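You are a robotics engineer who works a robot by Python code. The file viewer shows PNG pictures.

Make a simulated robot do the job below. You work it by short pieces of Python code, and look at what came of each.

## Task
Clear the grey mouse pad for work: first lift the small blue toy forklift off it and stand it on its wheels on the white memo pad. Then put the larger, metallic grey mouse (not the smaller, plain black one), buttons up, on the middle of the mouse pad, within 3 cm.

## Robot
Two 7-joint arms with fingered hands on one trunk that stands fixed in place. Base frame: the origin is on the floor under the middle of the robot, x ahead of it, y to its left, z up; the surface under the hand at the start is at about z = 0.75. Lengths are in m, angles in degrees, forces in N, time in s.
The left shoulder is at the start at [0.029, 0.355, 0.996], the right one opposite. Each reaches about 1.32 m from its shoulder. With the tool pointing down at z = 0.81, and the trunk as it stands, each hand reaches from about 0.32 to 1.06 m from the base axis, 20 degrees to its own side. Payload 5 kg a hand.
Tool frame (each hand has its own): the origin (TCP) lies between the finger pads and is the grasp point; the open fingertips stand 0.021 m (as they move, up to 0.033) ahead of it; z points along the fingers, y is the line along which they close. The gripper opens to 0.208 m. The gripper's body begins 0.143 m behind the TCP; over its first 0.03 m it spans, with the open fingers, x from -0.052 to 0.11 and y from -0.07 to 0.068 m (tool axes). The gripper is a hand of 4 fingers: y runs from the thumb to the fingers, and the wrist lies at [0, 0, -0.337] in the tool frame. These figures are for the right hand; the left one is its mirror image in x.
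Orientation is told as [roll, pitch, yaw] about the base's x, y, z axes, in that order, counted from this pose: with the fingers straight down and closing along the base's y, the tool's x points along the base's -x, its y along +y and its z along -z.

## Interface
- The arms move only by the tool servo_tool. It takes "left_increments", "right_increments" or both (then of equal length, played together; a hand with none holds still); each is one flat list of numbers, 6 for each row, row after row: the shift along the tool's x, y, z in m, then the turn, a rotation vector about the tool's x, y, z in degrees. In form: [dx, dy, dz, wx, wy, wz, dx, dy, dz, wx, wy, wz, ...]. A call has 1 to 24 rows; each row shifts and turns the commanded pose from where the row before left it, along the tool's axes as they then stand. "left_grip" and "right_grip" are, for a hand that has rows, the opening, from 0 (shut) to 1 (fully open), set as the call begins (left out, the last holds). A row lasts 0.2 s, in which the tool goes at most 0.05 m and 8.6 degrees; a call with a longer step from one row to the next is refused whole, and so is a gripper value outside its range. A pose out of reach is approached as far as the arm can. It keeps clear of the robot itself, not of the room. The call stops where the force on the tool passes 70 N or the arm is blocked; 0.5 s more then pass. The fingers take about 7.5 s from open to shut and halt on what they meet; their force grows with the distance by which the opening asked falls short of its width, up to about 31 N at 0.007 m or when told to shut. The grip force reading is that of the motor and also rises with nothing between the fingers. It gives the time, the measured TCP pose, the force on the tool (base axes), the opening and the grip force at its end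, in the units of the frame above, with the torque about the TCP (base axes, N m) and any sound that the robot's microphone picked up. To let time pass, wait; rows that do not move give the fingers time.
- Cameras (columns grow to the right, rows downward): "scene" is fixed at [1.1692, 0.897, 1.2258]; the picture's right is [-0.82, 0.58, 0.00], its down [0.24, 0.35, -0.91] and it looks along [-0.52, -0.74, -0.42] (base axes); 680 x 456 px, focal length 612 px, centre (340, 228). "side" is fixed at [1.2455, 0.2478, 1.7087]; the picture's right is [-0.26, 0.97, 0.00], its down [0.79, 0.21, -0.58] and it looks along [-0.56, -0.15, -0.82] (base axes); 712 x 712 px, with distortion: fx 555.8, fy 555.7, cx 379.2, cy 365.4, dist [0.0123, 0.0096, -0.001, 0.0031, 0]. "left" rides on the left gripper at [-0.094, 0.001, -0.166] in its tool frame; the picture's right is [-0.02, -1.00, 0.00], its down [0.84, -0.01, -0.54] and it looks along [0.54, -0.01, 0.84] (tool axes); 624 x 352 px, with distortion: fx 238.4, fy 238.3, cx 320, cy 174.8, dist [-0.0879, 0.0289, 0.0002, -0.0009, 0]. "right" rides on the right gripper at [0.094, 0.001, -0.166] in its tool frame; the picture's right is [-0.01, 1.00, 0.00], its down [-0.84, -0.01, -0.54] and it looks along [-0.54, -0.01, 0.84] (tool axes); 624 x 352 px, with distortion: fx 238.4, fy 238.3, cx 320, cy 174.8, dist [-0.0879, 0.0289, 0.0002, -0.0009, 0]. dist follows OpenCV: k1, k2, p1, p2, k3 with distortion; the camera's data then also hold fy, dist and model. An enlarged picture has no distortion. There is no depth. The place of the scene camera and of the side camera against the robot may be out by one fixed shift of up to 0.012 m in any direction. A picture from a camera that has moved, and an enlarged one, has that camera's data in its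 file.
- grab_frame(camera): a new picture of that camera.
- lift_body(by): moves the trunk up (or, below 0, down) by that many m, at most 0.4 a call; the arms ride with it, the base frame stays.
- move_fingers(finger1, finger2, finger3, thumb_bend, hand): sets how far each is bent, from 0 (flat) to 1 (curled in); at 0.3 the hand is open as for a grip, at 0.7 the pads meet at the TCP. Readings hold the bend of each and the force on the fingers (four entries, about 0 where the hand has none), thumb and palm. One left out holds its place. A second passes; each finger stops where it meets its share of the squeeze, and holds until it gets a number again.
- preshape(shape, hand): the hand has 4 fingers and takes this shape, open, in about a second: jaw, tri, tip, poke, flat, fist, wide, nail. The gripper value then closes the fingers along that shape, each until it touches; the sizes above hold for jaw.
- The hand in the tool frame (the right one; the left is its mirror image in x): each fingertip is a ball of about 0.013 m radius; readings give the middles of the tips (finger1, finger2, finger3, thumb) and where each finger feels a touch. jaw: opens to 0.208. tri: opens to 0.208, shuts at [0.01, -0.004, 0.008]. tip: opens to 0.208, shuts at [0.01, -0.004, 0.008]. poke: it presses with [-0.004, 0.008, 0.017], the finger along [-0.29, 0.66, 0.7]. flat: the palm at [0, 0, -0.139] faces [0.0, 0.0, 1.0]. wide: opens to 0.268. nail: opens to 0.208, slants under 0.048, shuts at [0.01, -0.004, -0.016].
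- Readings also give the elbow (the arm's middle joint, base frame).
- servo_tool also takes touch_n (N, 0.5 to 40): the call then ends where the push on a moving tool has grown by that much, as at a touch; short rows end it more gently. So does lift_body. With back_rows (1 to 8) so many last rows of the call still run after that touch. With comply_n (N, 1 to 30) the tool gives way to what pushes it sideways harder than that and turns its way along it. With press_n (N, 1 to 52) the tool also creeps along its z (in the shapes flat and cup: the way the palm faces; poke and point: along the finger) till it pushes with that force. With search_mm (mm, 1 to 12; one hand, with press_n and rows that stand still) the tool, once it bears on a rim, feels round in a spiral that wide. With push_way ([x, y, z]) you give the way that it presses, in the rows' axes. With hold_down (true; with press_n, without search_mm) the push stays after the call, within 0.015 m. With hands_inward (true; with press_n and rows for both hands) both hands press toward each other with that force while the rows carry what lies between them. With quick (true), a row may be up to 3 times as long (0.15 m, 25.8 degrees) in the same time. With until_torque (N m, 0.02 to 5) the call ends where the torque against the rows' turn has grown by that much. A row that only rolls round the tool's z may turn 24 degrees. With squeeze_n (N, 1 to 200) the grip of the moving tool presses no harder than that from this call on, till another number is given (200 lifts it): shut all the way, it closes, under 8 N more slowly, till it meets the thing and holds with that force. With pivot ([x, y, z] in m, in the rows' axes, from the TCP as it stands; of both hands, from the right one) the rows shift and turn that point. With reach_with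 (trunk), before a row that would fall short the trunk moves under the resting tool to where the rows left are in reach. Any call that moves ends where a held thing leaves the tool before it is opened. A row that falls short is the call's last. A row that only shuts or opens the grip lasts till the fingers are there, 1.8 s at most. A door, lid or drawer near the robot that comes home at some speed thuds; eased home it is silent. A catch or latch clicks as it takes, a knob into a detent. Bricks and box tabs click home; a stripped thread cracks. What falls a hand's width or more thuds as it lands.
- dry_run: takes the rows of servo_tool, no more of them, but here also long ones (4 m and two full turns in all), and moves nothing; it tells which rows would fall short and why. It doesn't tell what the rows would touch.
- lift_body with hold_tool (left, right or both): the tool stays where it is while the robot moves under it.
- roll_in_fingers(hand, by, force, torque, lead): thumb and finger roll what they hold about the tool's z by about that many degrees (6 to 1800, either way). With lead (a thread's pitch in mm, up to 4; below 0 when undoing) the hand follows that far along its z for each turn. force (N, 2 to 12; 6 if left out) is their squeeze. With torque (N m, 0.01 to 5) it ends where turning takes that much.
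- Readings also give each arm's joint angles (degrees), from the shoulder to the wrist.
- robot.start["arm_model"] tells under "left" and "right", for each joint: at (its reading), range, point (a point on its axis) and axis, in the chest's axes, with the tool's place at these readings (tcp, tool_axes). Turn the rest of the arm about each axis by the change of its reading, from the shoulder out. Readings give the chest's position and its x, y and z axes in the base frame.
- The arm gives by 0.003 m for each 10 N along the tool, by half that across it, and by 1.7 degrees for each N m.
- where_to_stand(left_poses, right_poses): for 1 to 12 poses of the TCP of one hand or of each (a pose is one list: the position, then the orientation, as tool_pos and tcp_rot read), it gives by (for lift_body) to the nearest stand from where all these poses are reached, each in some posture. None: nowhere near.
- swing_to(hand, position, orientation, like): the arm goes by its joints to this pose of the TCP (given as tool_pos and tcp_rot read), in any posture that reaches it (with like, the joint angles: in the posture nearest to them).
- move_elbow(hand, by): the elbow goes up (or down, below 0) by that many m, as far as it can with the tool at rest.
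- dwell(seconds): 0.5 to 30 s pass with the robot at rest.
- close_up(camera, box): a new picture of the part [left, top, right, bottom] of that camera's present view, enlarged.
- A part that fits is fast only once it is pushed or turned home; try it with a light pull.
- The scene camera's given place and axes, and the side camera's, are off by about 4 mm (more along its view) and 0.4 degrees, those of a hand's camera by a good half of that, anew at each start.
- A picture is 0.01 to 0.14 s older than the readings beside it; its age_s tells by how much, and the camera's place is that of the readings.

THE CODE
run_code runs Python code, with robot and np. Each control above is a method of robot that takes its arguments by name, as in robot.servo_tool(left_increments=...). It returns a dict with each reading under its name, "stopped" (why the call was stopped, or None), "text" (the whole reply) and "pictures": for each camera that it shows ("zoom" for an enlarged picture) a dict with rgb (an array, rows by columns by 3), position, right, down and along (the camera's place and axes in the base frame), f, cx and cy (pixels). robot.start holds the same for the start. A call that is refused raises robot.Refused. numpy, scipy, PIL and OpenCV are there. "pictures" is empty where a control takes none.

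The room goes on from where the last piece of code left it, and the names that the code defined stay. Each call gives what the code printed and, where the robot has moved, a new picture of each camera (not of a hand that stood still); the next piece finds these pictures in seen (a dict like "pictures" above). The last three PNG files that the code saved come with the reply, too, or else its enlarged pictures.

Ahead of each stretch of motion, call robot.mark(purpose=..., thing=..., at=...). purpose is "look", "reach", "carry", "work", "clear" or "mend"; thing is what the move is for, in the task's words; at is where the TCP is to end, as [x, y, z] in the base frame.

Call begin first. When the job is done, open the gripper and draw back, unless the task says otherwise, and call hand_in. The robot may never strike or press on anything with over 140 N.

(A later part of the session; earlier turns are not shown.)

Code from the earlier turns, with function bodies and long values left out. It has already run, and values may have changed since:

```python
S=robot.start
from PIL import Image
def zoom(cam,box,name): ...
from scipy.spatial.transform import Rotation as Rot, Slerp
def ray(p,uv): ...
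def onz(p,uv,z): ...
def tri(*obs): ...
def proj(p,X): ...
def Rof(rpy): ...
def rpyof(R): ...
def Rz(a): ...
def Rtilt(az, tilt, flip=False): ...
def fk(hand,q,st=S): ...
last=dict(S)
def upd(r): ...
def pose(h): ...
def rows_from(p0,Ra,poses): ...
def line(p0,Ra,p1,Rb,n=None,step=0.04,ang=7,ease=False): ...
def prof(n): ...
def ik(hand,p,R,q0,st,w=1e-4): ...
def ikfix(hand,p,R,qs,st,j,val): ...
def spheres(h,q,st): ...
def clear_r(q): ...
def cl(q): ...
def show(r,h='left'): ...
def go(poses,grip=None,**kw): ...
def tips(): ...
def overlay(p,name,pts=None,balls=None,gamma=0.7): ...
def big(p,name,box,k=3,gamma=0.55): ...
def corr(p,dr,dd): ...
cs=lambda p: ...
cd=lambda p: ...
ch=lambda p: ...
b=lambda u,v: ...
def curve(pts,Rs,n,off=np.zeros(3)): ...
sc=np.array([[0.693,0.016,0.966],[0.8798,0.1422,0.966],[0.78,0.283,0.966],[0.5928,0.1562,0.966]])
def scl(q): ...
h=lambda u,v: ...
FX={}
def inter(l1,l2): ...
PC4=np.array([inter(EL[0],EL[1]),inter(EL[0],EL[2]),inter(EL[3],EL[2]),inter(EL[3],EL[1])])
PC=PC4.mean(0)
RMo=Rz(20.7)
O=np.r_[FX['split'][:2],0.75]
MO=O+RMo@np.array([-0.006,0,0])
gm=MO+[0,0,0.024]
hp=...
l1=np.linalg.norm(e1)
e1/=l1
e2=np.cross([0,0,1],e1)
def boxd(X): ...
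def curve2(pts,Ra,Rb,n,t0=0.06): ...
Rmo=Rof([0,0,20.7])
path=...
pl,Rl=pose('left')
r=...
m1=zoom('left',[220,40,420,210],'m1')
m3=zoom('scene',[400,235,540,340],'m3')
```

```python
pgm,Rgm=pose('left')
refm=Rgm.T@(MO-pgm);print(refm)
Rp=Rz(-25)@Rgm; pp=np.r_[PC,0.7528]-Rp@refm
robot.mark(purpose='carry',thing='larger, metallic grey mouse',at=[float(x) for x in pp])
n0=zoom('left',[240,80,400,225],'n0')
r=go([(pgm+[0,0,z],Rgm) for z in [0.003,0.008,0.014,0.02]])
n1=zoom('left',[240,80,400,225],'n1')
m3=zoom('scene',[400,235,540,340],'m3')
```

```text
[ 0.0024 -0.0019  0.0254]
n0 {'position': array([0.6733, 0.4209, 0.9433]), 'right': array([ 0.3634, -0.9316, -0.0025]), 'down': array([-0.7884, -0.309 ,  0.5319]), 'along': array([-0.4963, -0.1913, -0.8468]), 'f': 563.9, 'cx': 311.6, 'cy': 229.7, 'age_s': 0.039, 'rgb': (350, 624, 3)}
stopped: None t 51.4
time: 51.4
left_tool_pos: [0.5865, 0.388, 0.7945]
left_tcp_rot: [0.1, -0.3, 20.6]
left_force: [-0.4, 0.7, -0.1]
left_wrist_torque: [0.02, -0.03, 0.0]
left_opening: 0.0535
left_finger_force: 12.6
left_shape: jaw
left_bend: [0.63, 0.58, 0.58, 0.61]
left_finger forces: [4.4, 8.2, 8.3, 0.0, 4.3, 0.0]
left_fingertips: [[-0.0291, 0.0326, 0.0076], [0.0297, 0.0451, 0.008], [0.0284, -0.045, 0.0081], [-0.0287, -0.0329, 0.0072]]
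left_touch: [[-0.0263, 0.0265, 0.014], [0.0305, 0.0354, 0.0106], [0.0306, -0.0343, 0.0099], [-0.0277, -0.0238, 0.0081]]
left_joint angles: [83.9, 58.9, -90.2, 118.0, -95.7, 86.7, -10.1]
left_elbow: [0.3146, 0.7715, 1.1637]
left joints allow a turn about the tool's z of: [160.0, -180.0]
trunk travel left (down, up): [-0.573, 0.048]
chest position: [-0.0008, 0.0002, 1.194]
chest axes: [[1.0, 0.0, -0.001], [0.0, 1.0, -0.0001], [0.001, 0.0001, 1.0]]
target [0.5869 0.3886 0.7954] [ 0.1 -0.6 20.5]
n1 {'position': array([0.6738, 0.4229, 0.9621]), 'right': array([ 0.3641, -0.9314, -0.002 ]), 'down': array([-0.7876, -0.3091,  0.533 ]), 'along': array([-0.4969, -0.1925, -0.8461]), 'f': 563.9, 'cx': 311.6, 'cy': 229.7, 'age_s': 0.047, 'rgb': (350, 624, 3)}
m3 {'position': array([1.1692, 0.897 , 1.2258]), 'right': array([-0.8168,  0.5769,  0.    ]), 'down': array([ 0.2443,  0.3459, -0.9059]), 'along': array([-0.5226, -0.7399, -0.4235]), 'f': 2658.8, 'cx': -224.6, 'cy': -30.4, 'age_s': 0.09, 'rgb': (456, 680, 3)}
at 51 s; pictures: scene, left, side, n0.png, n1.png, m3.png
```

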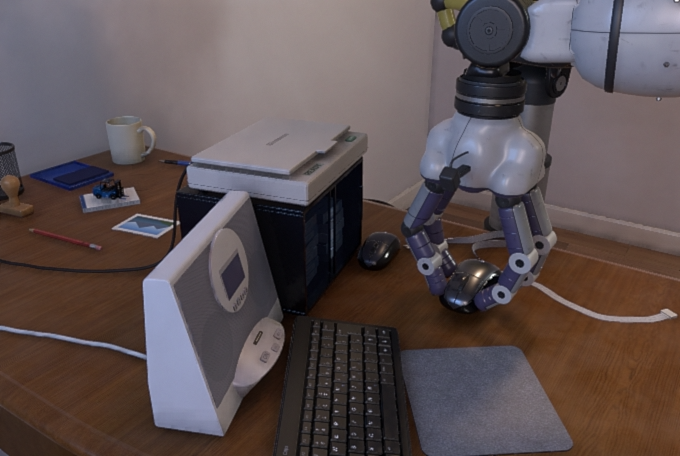

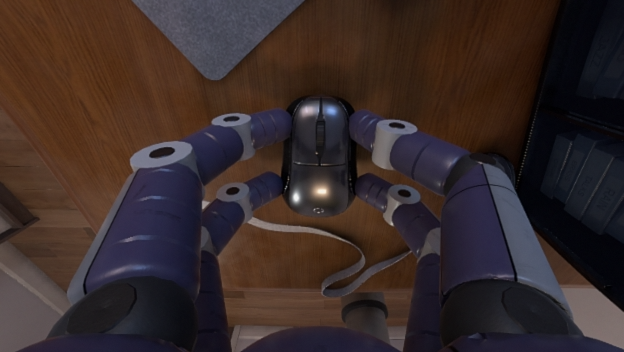

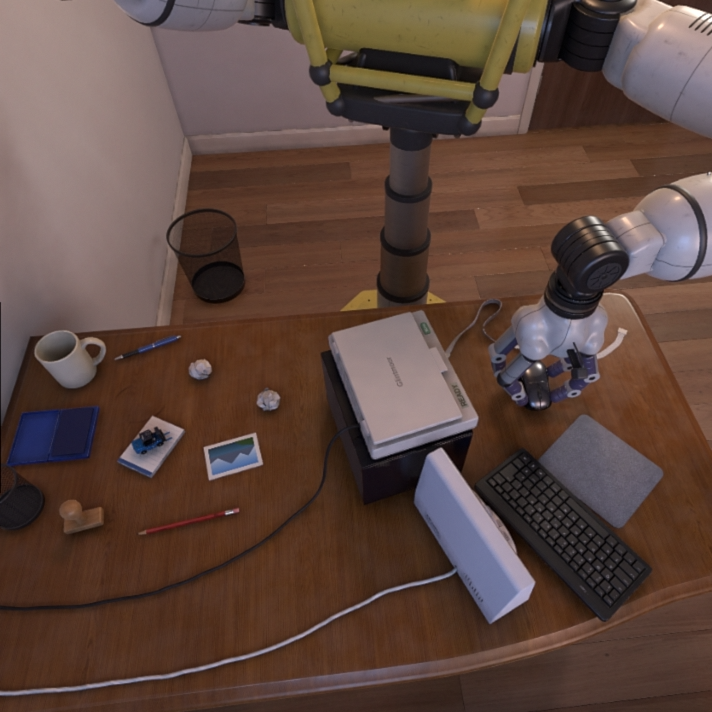

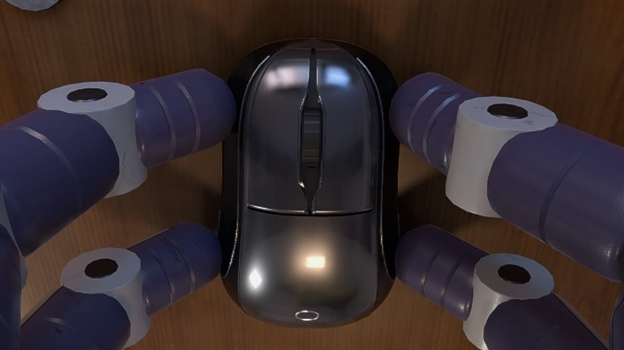

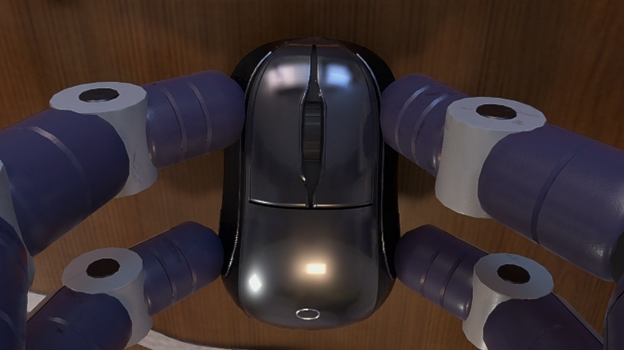

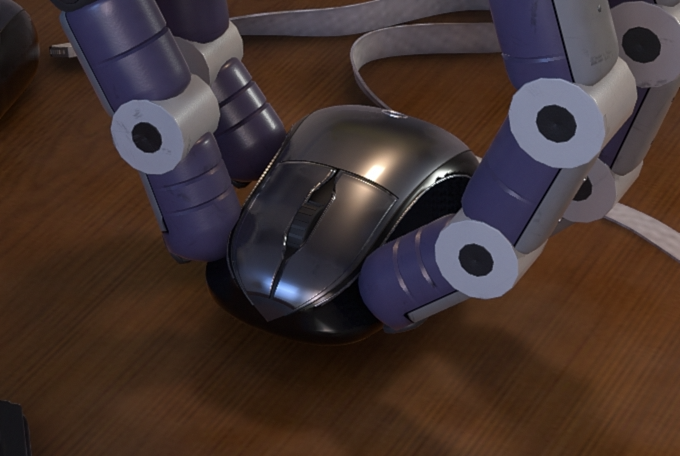

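```python
pl,Rl=pose('left')
axp=np.array([0.03,0,0.01])  # rear pinch axis in the tool frame
def slip(th): 
    Q=Rot.from_euler('y',th,degrees=True).as_matrix(); return Q,axp-Q@axp
Q,tq=slip(3.5); print('nose in tool',Q@np.array([-0.05,0,0.01])+tq)
Rp2=Rp@Q.T; pp2=pp-Rp2@tq; print(pp,pp2,rpyof(Rp2))
path=curve([pl,(pl+pp2)/2*[1,1,0]+[0,0,0.808],pp2+[0,0,0.014]],[Rl,Rp2],13)
r=go(path)
n2=zoom('left',[240,80,400,225],'n2')
m3=zoom('scene',[380,320,590,456],'m3')
```

```text
nose in tool [-0.0499  0.      0.0149]
[0.72   0.5313 0.7782] [0.7194 0.5314 0.78  ] [ 0.1003 -4.1    -4.5061]
stopped: None t 54.4
time: 54.4
left_tool_pos: [0.7188, 0.5327, 0.7931]
left_tcp_rot: [-0.2, -3.7, -4.4]
left_force: [0.1, 0.4, -1.3]
left_wrist_torque: [-0.03, 0.04, 0.01]
left_opening: 0.0523
left_finger_force: 16.5
left_shape: jaw
left_bend: [0.63, 0.58, 0.58, 0.61]
left_finger forces: [9.2, 13.0, 13.9, 0.0, 8.6, 0.0]
left_fingertips: [[-0.0291, 0.0326, 0.0076], [0.0285, 0.0442, 0.0082], [0.0293, -0.044, 0.0072], [-0.0288, -0.0323, 0.0069]]
left_touch: [[-0.0239, 0.0283, 0.0161], [0.0307, 0.0352, 0.0087], [0.0303, -0.0346, 0.0087], [-0.0283, -0.023, 0.0074]]
left_joint angles: [83.6, 61.1, -88.9, 97.4, -95.6, 82.6, -57.9]
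left_elbow: [0.2969, 0.782, 1.1654]
left joints allow a turn about the tool's z of: [110.0, -230.0]
trunk travel left (down, up): [-0.573, 0.048]
chest position: [0.0009, -0.0001, 1.1955]
chest axes: [[1.0, 0.0, -0.001], [0.0, 1.0, 0.0], [0.001, 0.0, 1.0]]
target [0.7194 0.5314 0.794 ] [ 0.1003 -4.1    -4.5061]
n2 {'position': array([0.8011, 0.5274, 0.9653]), 'right': array([-0.0612, -0.9981,  0.0022]), 'down': array([-0.8743,  0.0547,  0.4823]), 'along': array([-0.4815,  0.0275, -0.876 ]), 'f': 563.9, 'cx': 311.6, 'cy': 229.7, 'age_s': 0.043, 'rgb': (350, 624, 3)}
m3 {'position': array([1.1692, 0.897 , 1.2258]), 'right': array([-0.8168,  0.5769,  0.    ]), 'down': array([ 0.2443,  0.3459, -0.9059]), 'along': array([-0.5226, -0.7399, -0.4235]), 'f': 1982.5, 'cx': -129.5, 'cy': -282.3, 'age_s': 0.086, 'rgb': (456, 680, 3)}
at 54 s; pictures: scene, left, side, n2.png, m3.png
```

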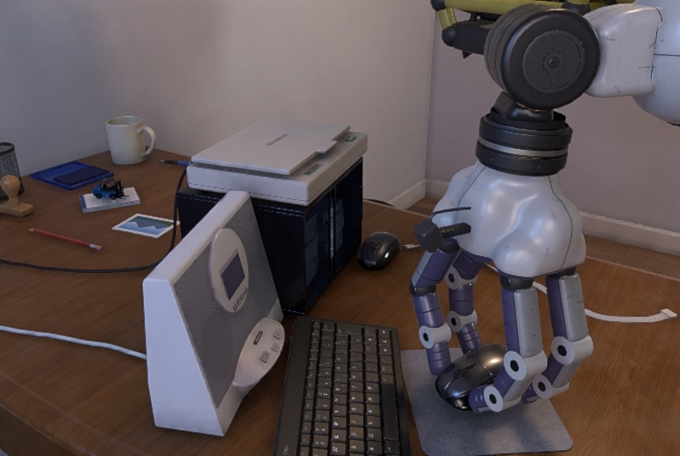

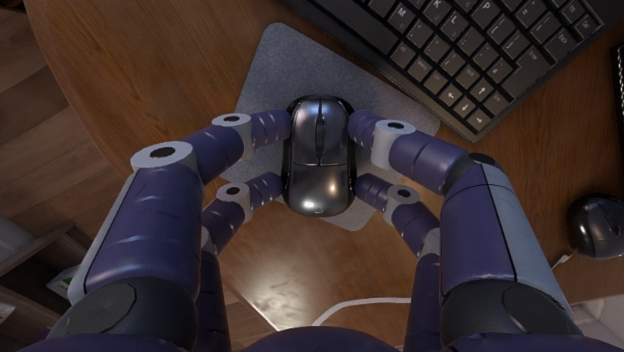

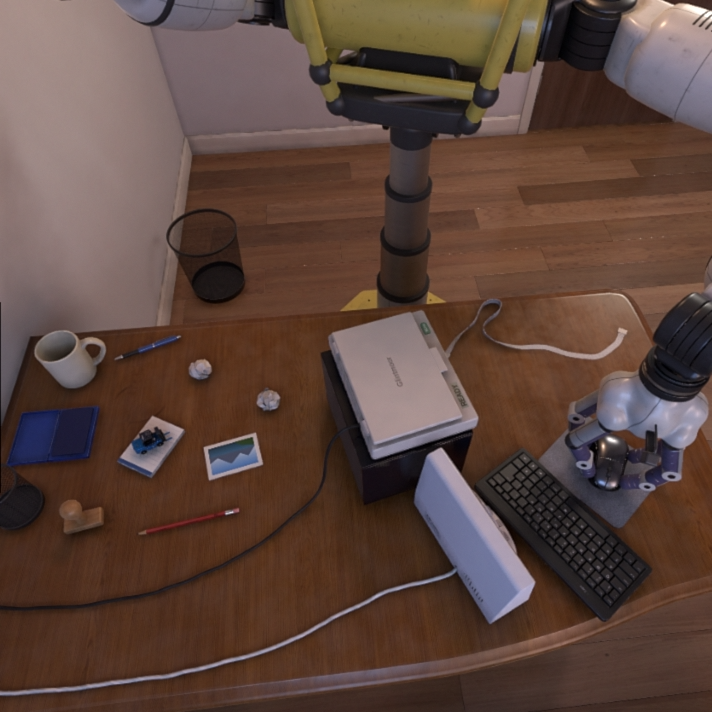

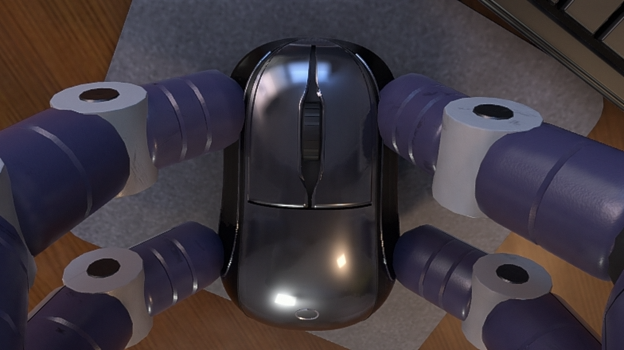

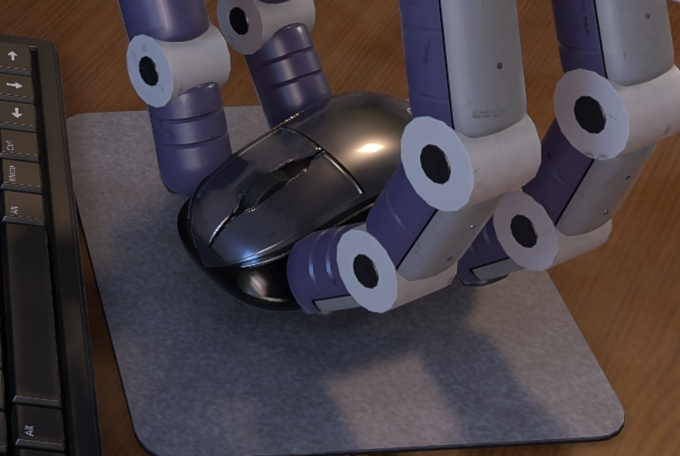

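```python
pl,Rl=pose('left')
dz=[0.004,0.008,0.0105,0.012,0.0135,0.015,0.0165,0.018]
r=go([(pl-[0,0,z],Rl) for z in dz],touch_n=3)
m3=zoom('scene',[380,320,590,456],'m3')
```

```text
stopped: stopped in row 8 (left hand): the force on the tool changed by as much as was asked; the commanded pose now lies on the row's line, as far along as the tool got t 56.7
time: 56.7
left_tool_pos: [0.7185, 0.5308, 0.7786]
left_tcp_rot: [0.1, -4.2, -4.4]
left_force: [0.9, -0.2, 1.2]
left_wrist_torque: [0.02, -0.1, 0.02]
left_opening: 0.0527
left_finger_force: 16.0
left_shape: jaw
left_bend: [0.63, 0.58, 0.58, 0.61]
left_finger forces: [10.1, 13.1, 13.8, 0.1, 9.7, 0.0]
left_fingertips: [[-0.0291, 0.0326, 0.0076], [0.0285, 0.0442, 0.0082], [0.0293, -0.044, 0.0072], [-0.0288, -0.0323, 0.0069]]
left_touch: [[-0.0239, 0.0279, 0.0171], [0.0312, 0.0353, 0.009], [0.0304, -0.0346, 0.009], [-0.0287, -0.024, 0.0085]]
left_joint angles: [82.7, 61.0, -89.1, 97.5, -96.6, 81.6, -57.3]
left_elbow: [0.2967, 0.7824, 1.1575]
left joints allow a turn about the tool's z of: [110.0, -230.0]
trunk travel left (down, up): [-0.573, 0.048]
chest position: [0.0008, -0.0001, 1.1955]
chest axes: [[1.0, 0.0, -0.0008], [0.0, 1.0, 0.0], [0.0008, 0.0, 1.0]]
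stopped in row 8 (left hand): the force on the tool changed by as much as was asked; the commanded pose now lies on the row's line, as far along as the tool got
target [0.7188 0.5327 0.7751] [-0.2 -3.7 -4.4]
m3 {'position': array([1.1692, 0.897 , 1.2258]), 'right': array([-0.8168,  0.5769,  0.    ]), 'down': array([ 0.2443,  0.3459, -0.9059]), 'along': array([-0.5226, -0.7399, -0.4235]), 'f': 1982.5, 'cx': -129.5, 'cy': -282.3, 'age_s': 0.05, 'rgb': (456, 680, 3)}
at 57 s; pictures: scene, left, side, m3.png
```

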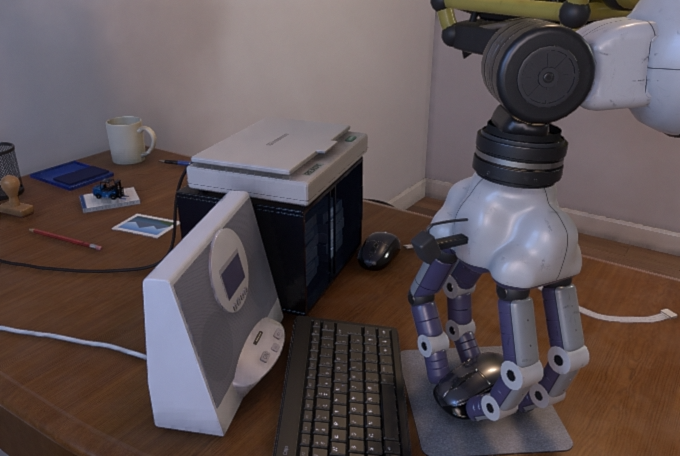

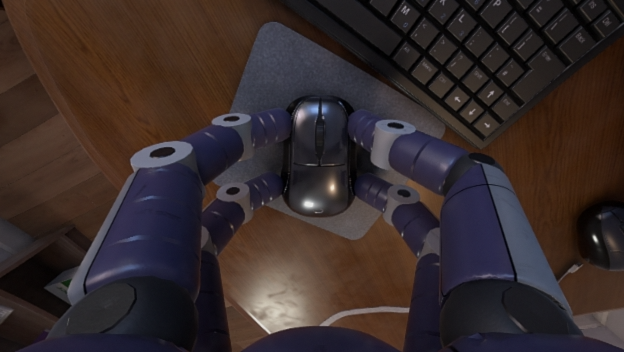

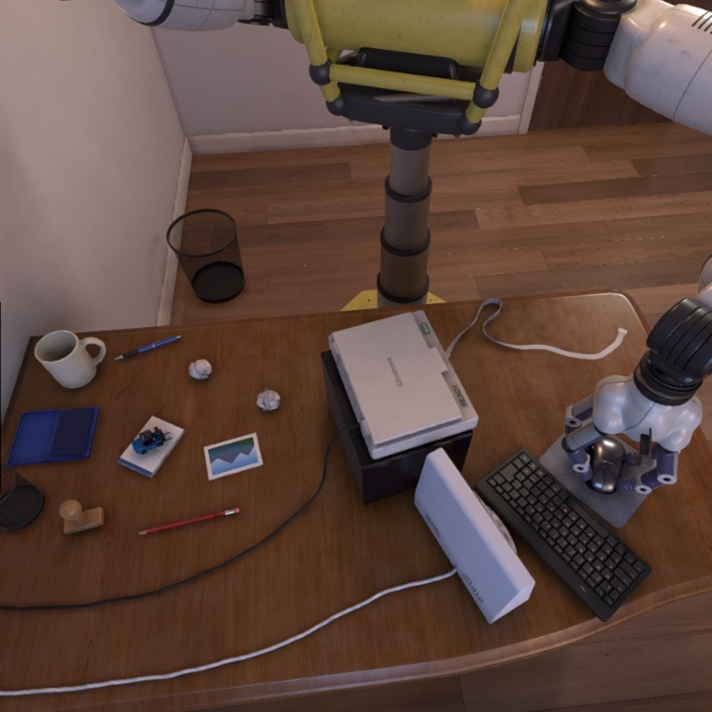

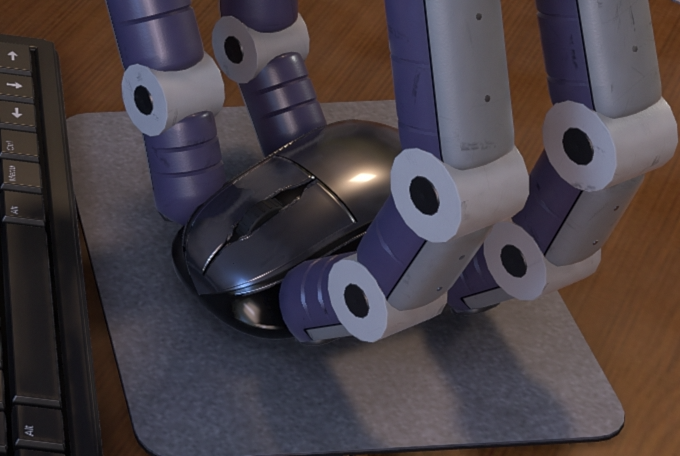

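```python
pl,Rl=pose('left')
end=np.array([0.66,0.55,1.0])
robot.mark(purpose='clear',thing='larger, metallic grey mouse',at=[float(x) for x in end])
r=go([(pl,Rl)],grip=0.44)
if last['left_opening']>0.085 and max(last['left_finger forces'])<0.6:
    pl,Rl=pose('left')
    r=go(curve([pl,pl+[-0.002,0,0.07],end],[Rl,Rl],9))
f1=zoom('side',[520,390,680,550],'f1');overlay(cd(f1),'f1',np.c_[np.vstack([PC4,PC]),np.full(5,0.7528)])
f2=zoom('scene',[380,320,590,456],'f2')
f3=zoom('scene',[60,155,160,225],'f3')
```

```text
stopped: None t 57.9
time: 57.9
left_tool_pos: [0.7184, 0.5307, 0.7784]
left_tcp_rot: [0.2, -3.9, -4.4]
left_force: [0.5, -0.3, 1.3]
left_mean force: [-0.15, 0.07, 0.55]
left_wrist_torque: [-0.01, 0.01, 0.03]
left_opening: 0.0915
left_finger_force: 0.0
left_shape: jaw
left_bend: [0.53, 0.52, 0.52, 0.52]
left_finger forces: [0.0, 0.0, 0.0, 0.0, 0.0, 0.1]
left_fingertips: [[-0.0297, 0.0582, 0.0081], [0.0292, 0.0582, 0.0081], [0.0286, -0.0592, 0.0082], [-0.0286, -0.0584, 0.0078]]
left_joint angles: [82.7, 60.9, -89.1, 97.4, -96.5, 81.6, -57.4]
left_elbow: [0.2967, 0.7824, 1.1575]
left joints allow a turn about the tool's z of: [110.0, -230.0]
trunk travel left (down, up): [-0.573, 0.048]
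chest position: [0.0008, -0.0001, 1.1955]
chest axes: [[1.0, 0.0, -0.0009], [0.0, 1.0, 0.0], [0.0009, 0.0, 1.0]]
target [0.7185 0.5308 0.7786] [ 0.1 -4.2 -4.4]
stopped: None t 60.1
time: 60.1
left_tool_pos: [0.6601, 0.5529, 1.0019]
left_tcp_rot: [0.1, -4.2, -4.3]
left_force: [0.0, -1.1, 0.8]
left_wrist_torque: [-0.02, 0.0, 0.03]
left_opening: 0.0914
left_finger_force: 0.1
left_shape: jaw
left_bend: [0.53, 0.52, 0.52, 0.52]
left_finger forces: [0.0, 0.0, 0.0, 0.1, 0.1, 0.1]
left_fingertips: [[-0.0297, 0.0582, 0.0081], [0.0292, 0.0582, 0.0081], [0.0286, -0.0592, 0.0082], [-0.0286, -0.0584, 0.0078]]
left_joint angles: [95.5, 66.6, -80.6, 104.1, -86.6, 99.9, -56.5]
left_elbow: [0.2536, 0.8093, 1.2265]
left joints allow a turn about the tool's z of: [110.0, -230.0]
trunk travel left (down, up): [-0.573, 0.048]
chest position: [0.0007, -0.0001, 1.1957]
chest axes: [[1.0, 0.0, -0.0008], [0.0, 1.0, 0.0], [0.0008, 0.0, 1.0]]
target [0.66 0.55 1.  ] [ 0.2 -3.9 -4.4]
f1 {'position': array([1.2455, 0.2478, 1.7087]), 'right': array([-0.255 ,  0.9669,  0.    ]), 'down': array([ 0.789 ,  0.2081, -0.578 ]), 'along': array([-0.5589, -0.1474, -0.816 ]), 'f': 2479.7, 'cx': -621.4, 'cy': -109.6, 'age_s': 0.063, 'rgb': (712, 712, 3)}
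f2 {'position': array([1.1692, 0.897 , 1.2258]), 'right': array([-0.8168,  0.5769,  0.    ]), 'down': array([ 0.2443,  0.3459, -0.9059]), 'along': array([-0.5226, -0.7399, -0.4235]), 'f': 1982.5, 'cx': -129.5, 'cy': -282.3, 'age_s': 0.095, 'rgb': (456, 680, 3)}
f3 {'position': array([1.1692, 0.897 , 1.2258]), 'right': array([-0.8168,  0.5769,  0.    ]), 'down': array([ 0.2443,  0.3459, -0.9059]), 'along': array([-0.5226, -0.7399, -0.4235]), 'f': 3988.2, 'cx': 1838.3, 'cy': 475.5, 'age_s': 0.095, 'rgb': (456, 680, 3)}
at 60 s; pictures: scene, left, side, f1.png, f2.png, f3.png
```

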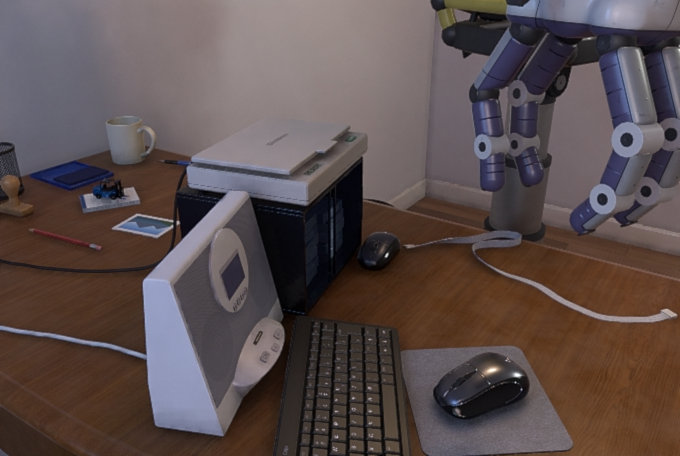

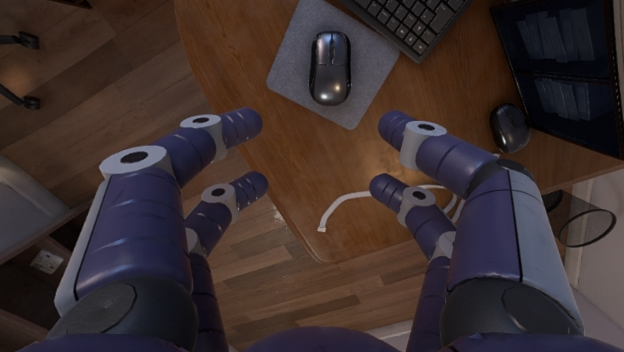

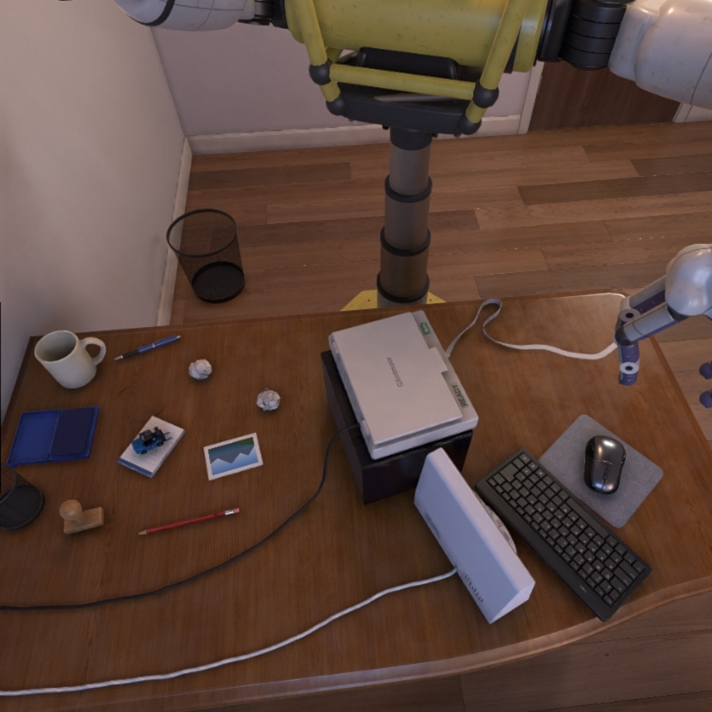

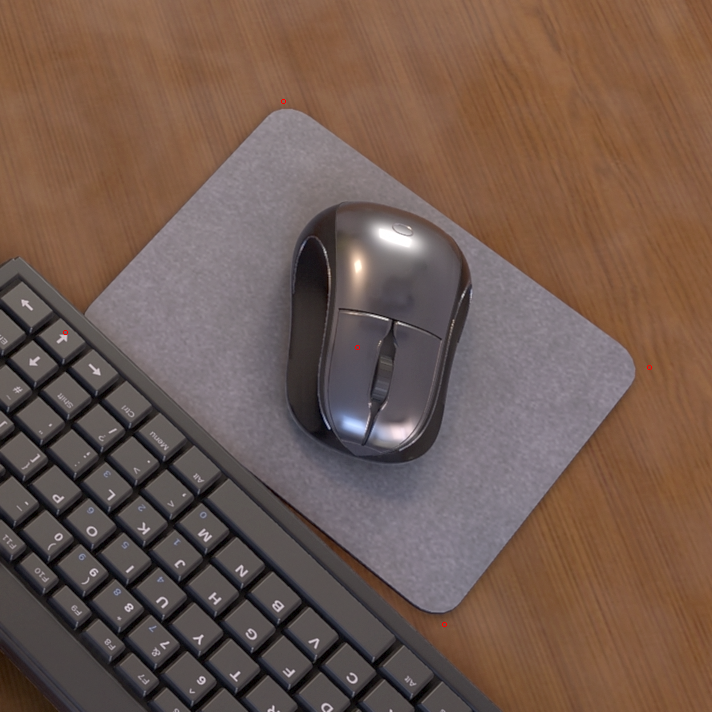

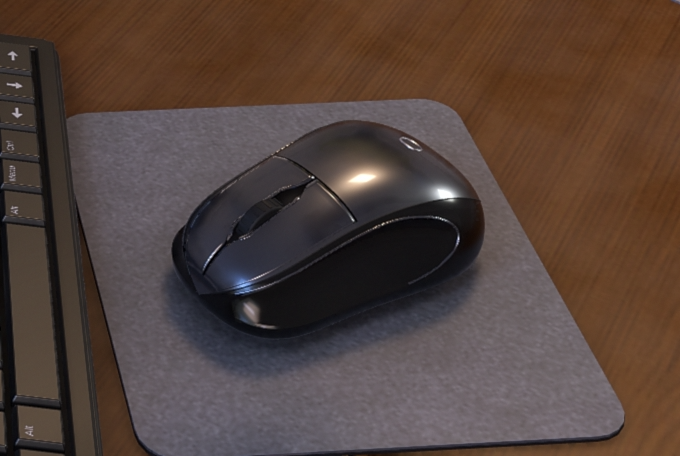

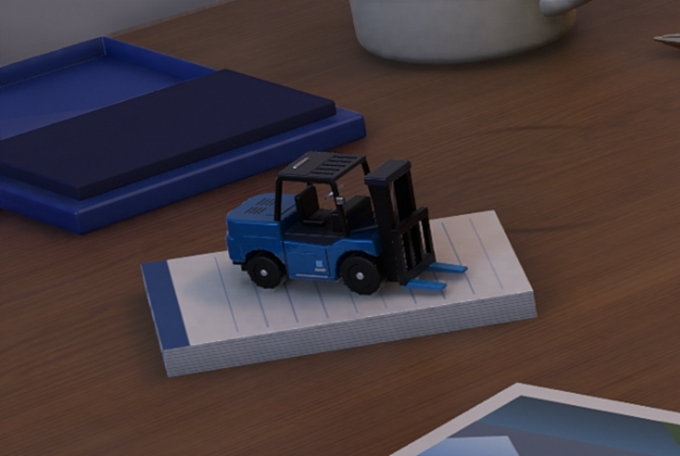

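```python
sp,e=tri((cs(f2),(316,178)),(cd(f1),(393,320)));lg,e2_=tri((cs(f2),(410,144)),(cd(f1),(401,229)))
d=(sp-lg)[:2];d/=np.linalg.norm(d);cen=sp[:2]-0.006*d
print(sp,e,lg,e2_,'centre',cen,'pad',PC,'off mm',1000*np.linalg.norm(cen-PC))
a=S['pictures']['side']['rgb'][280:];b_=seen['side']['rgb'][280:]
Image.fromarray(np.vstack([a,b_])).save('cmp.png')
```

```text
[0.7227 0.5318 0.7905] [0.1, 0.1] [0.6776 0.535  0.7871] [0.0, 0.0] centre [0.7168 0.5323] pad [0.7178 0.5296] off mm 2.805942366719716
at 60 s; pictures: cmp.png
```

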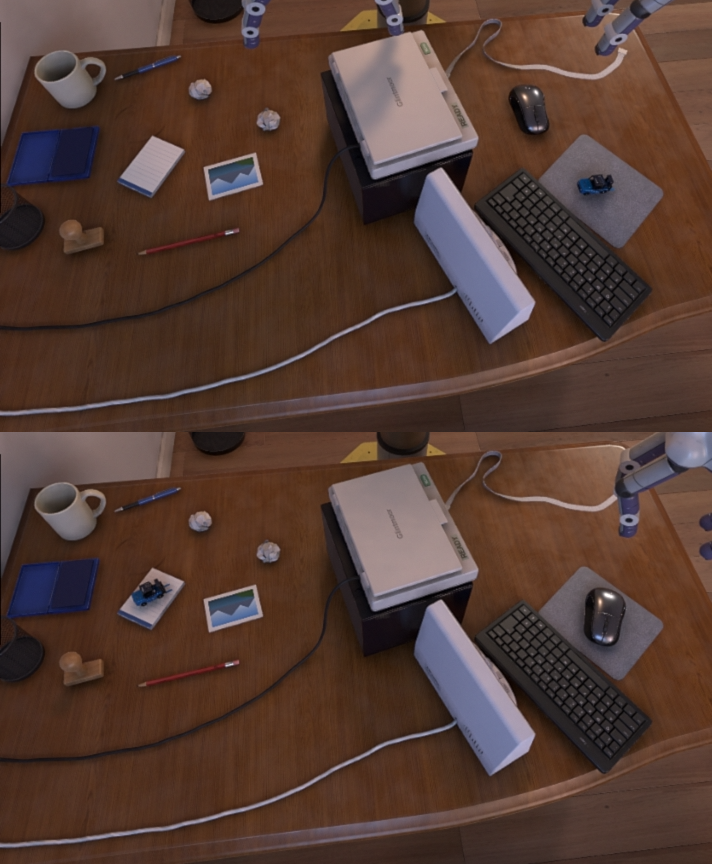

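Request:
hand_in()

```text
Handed in.
```

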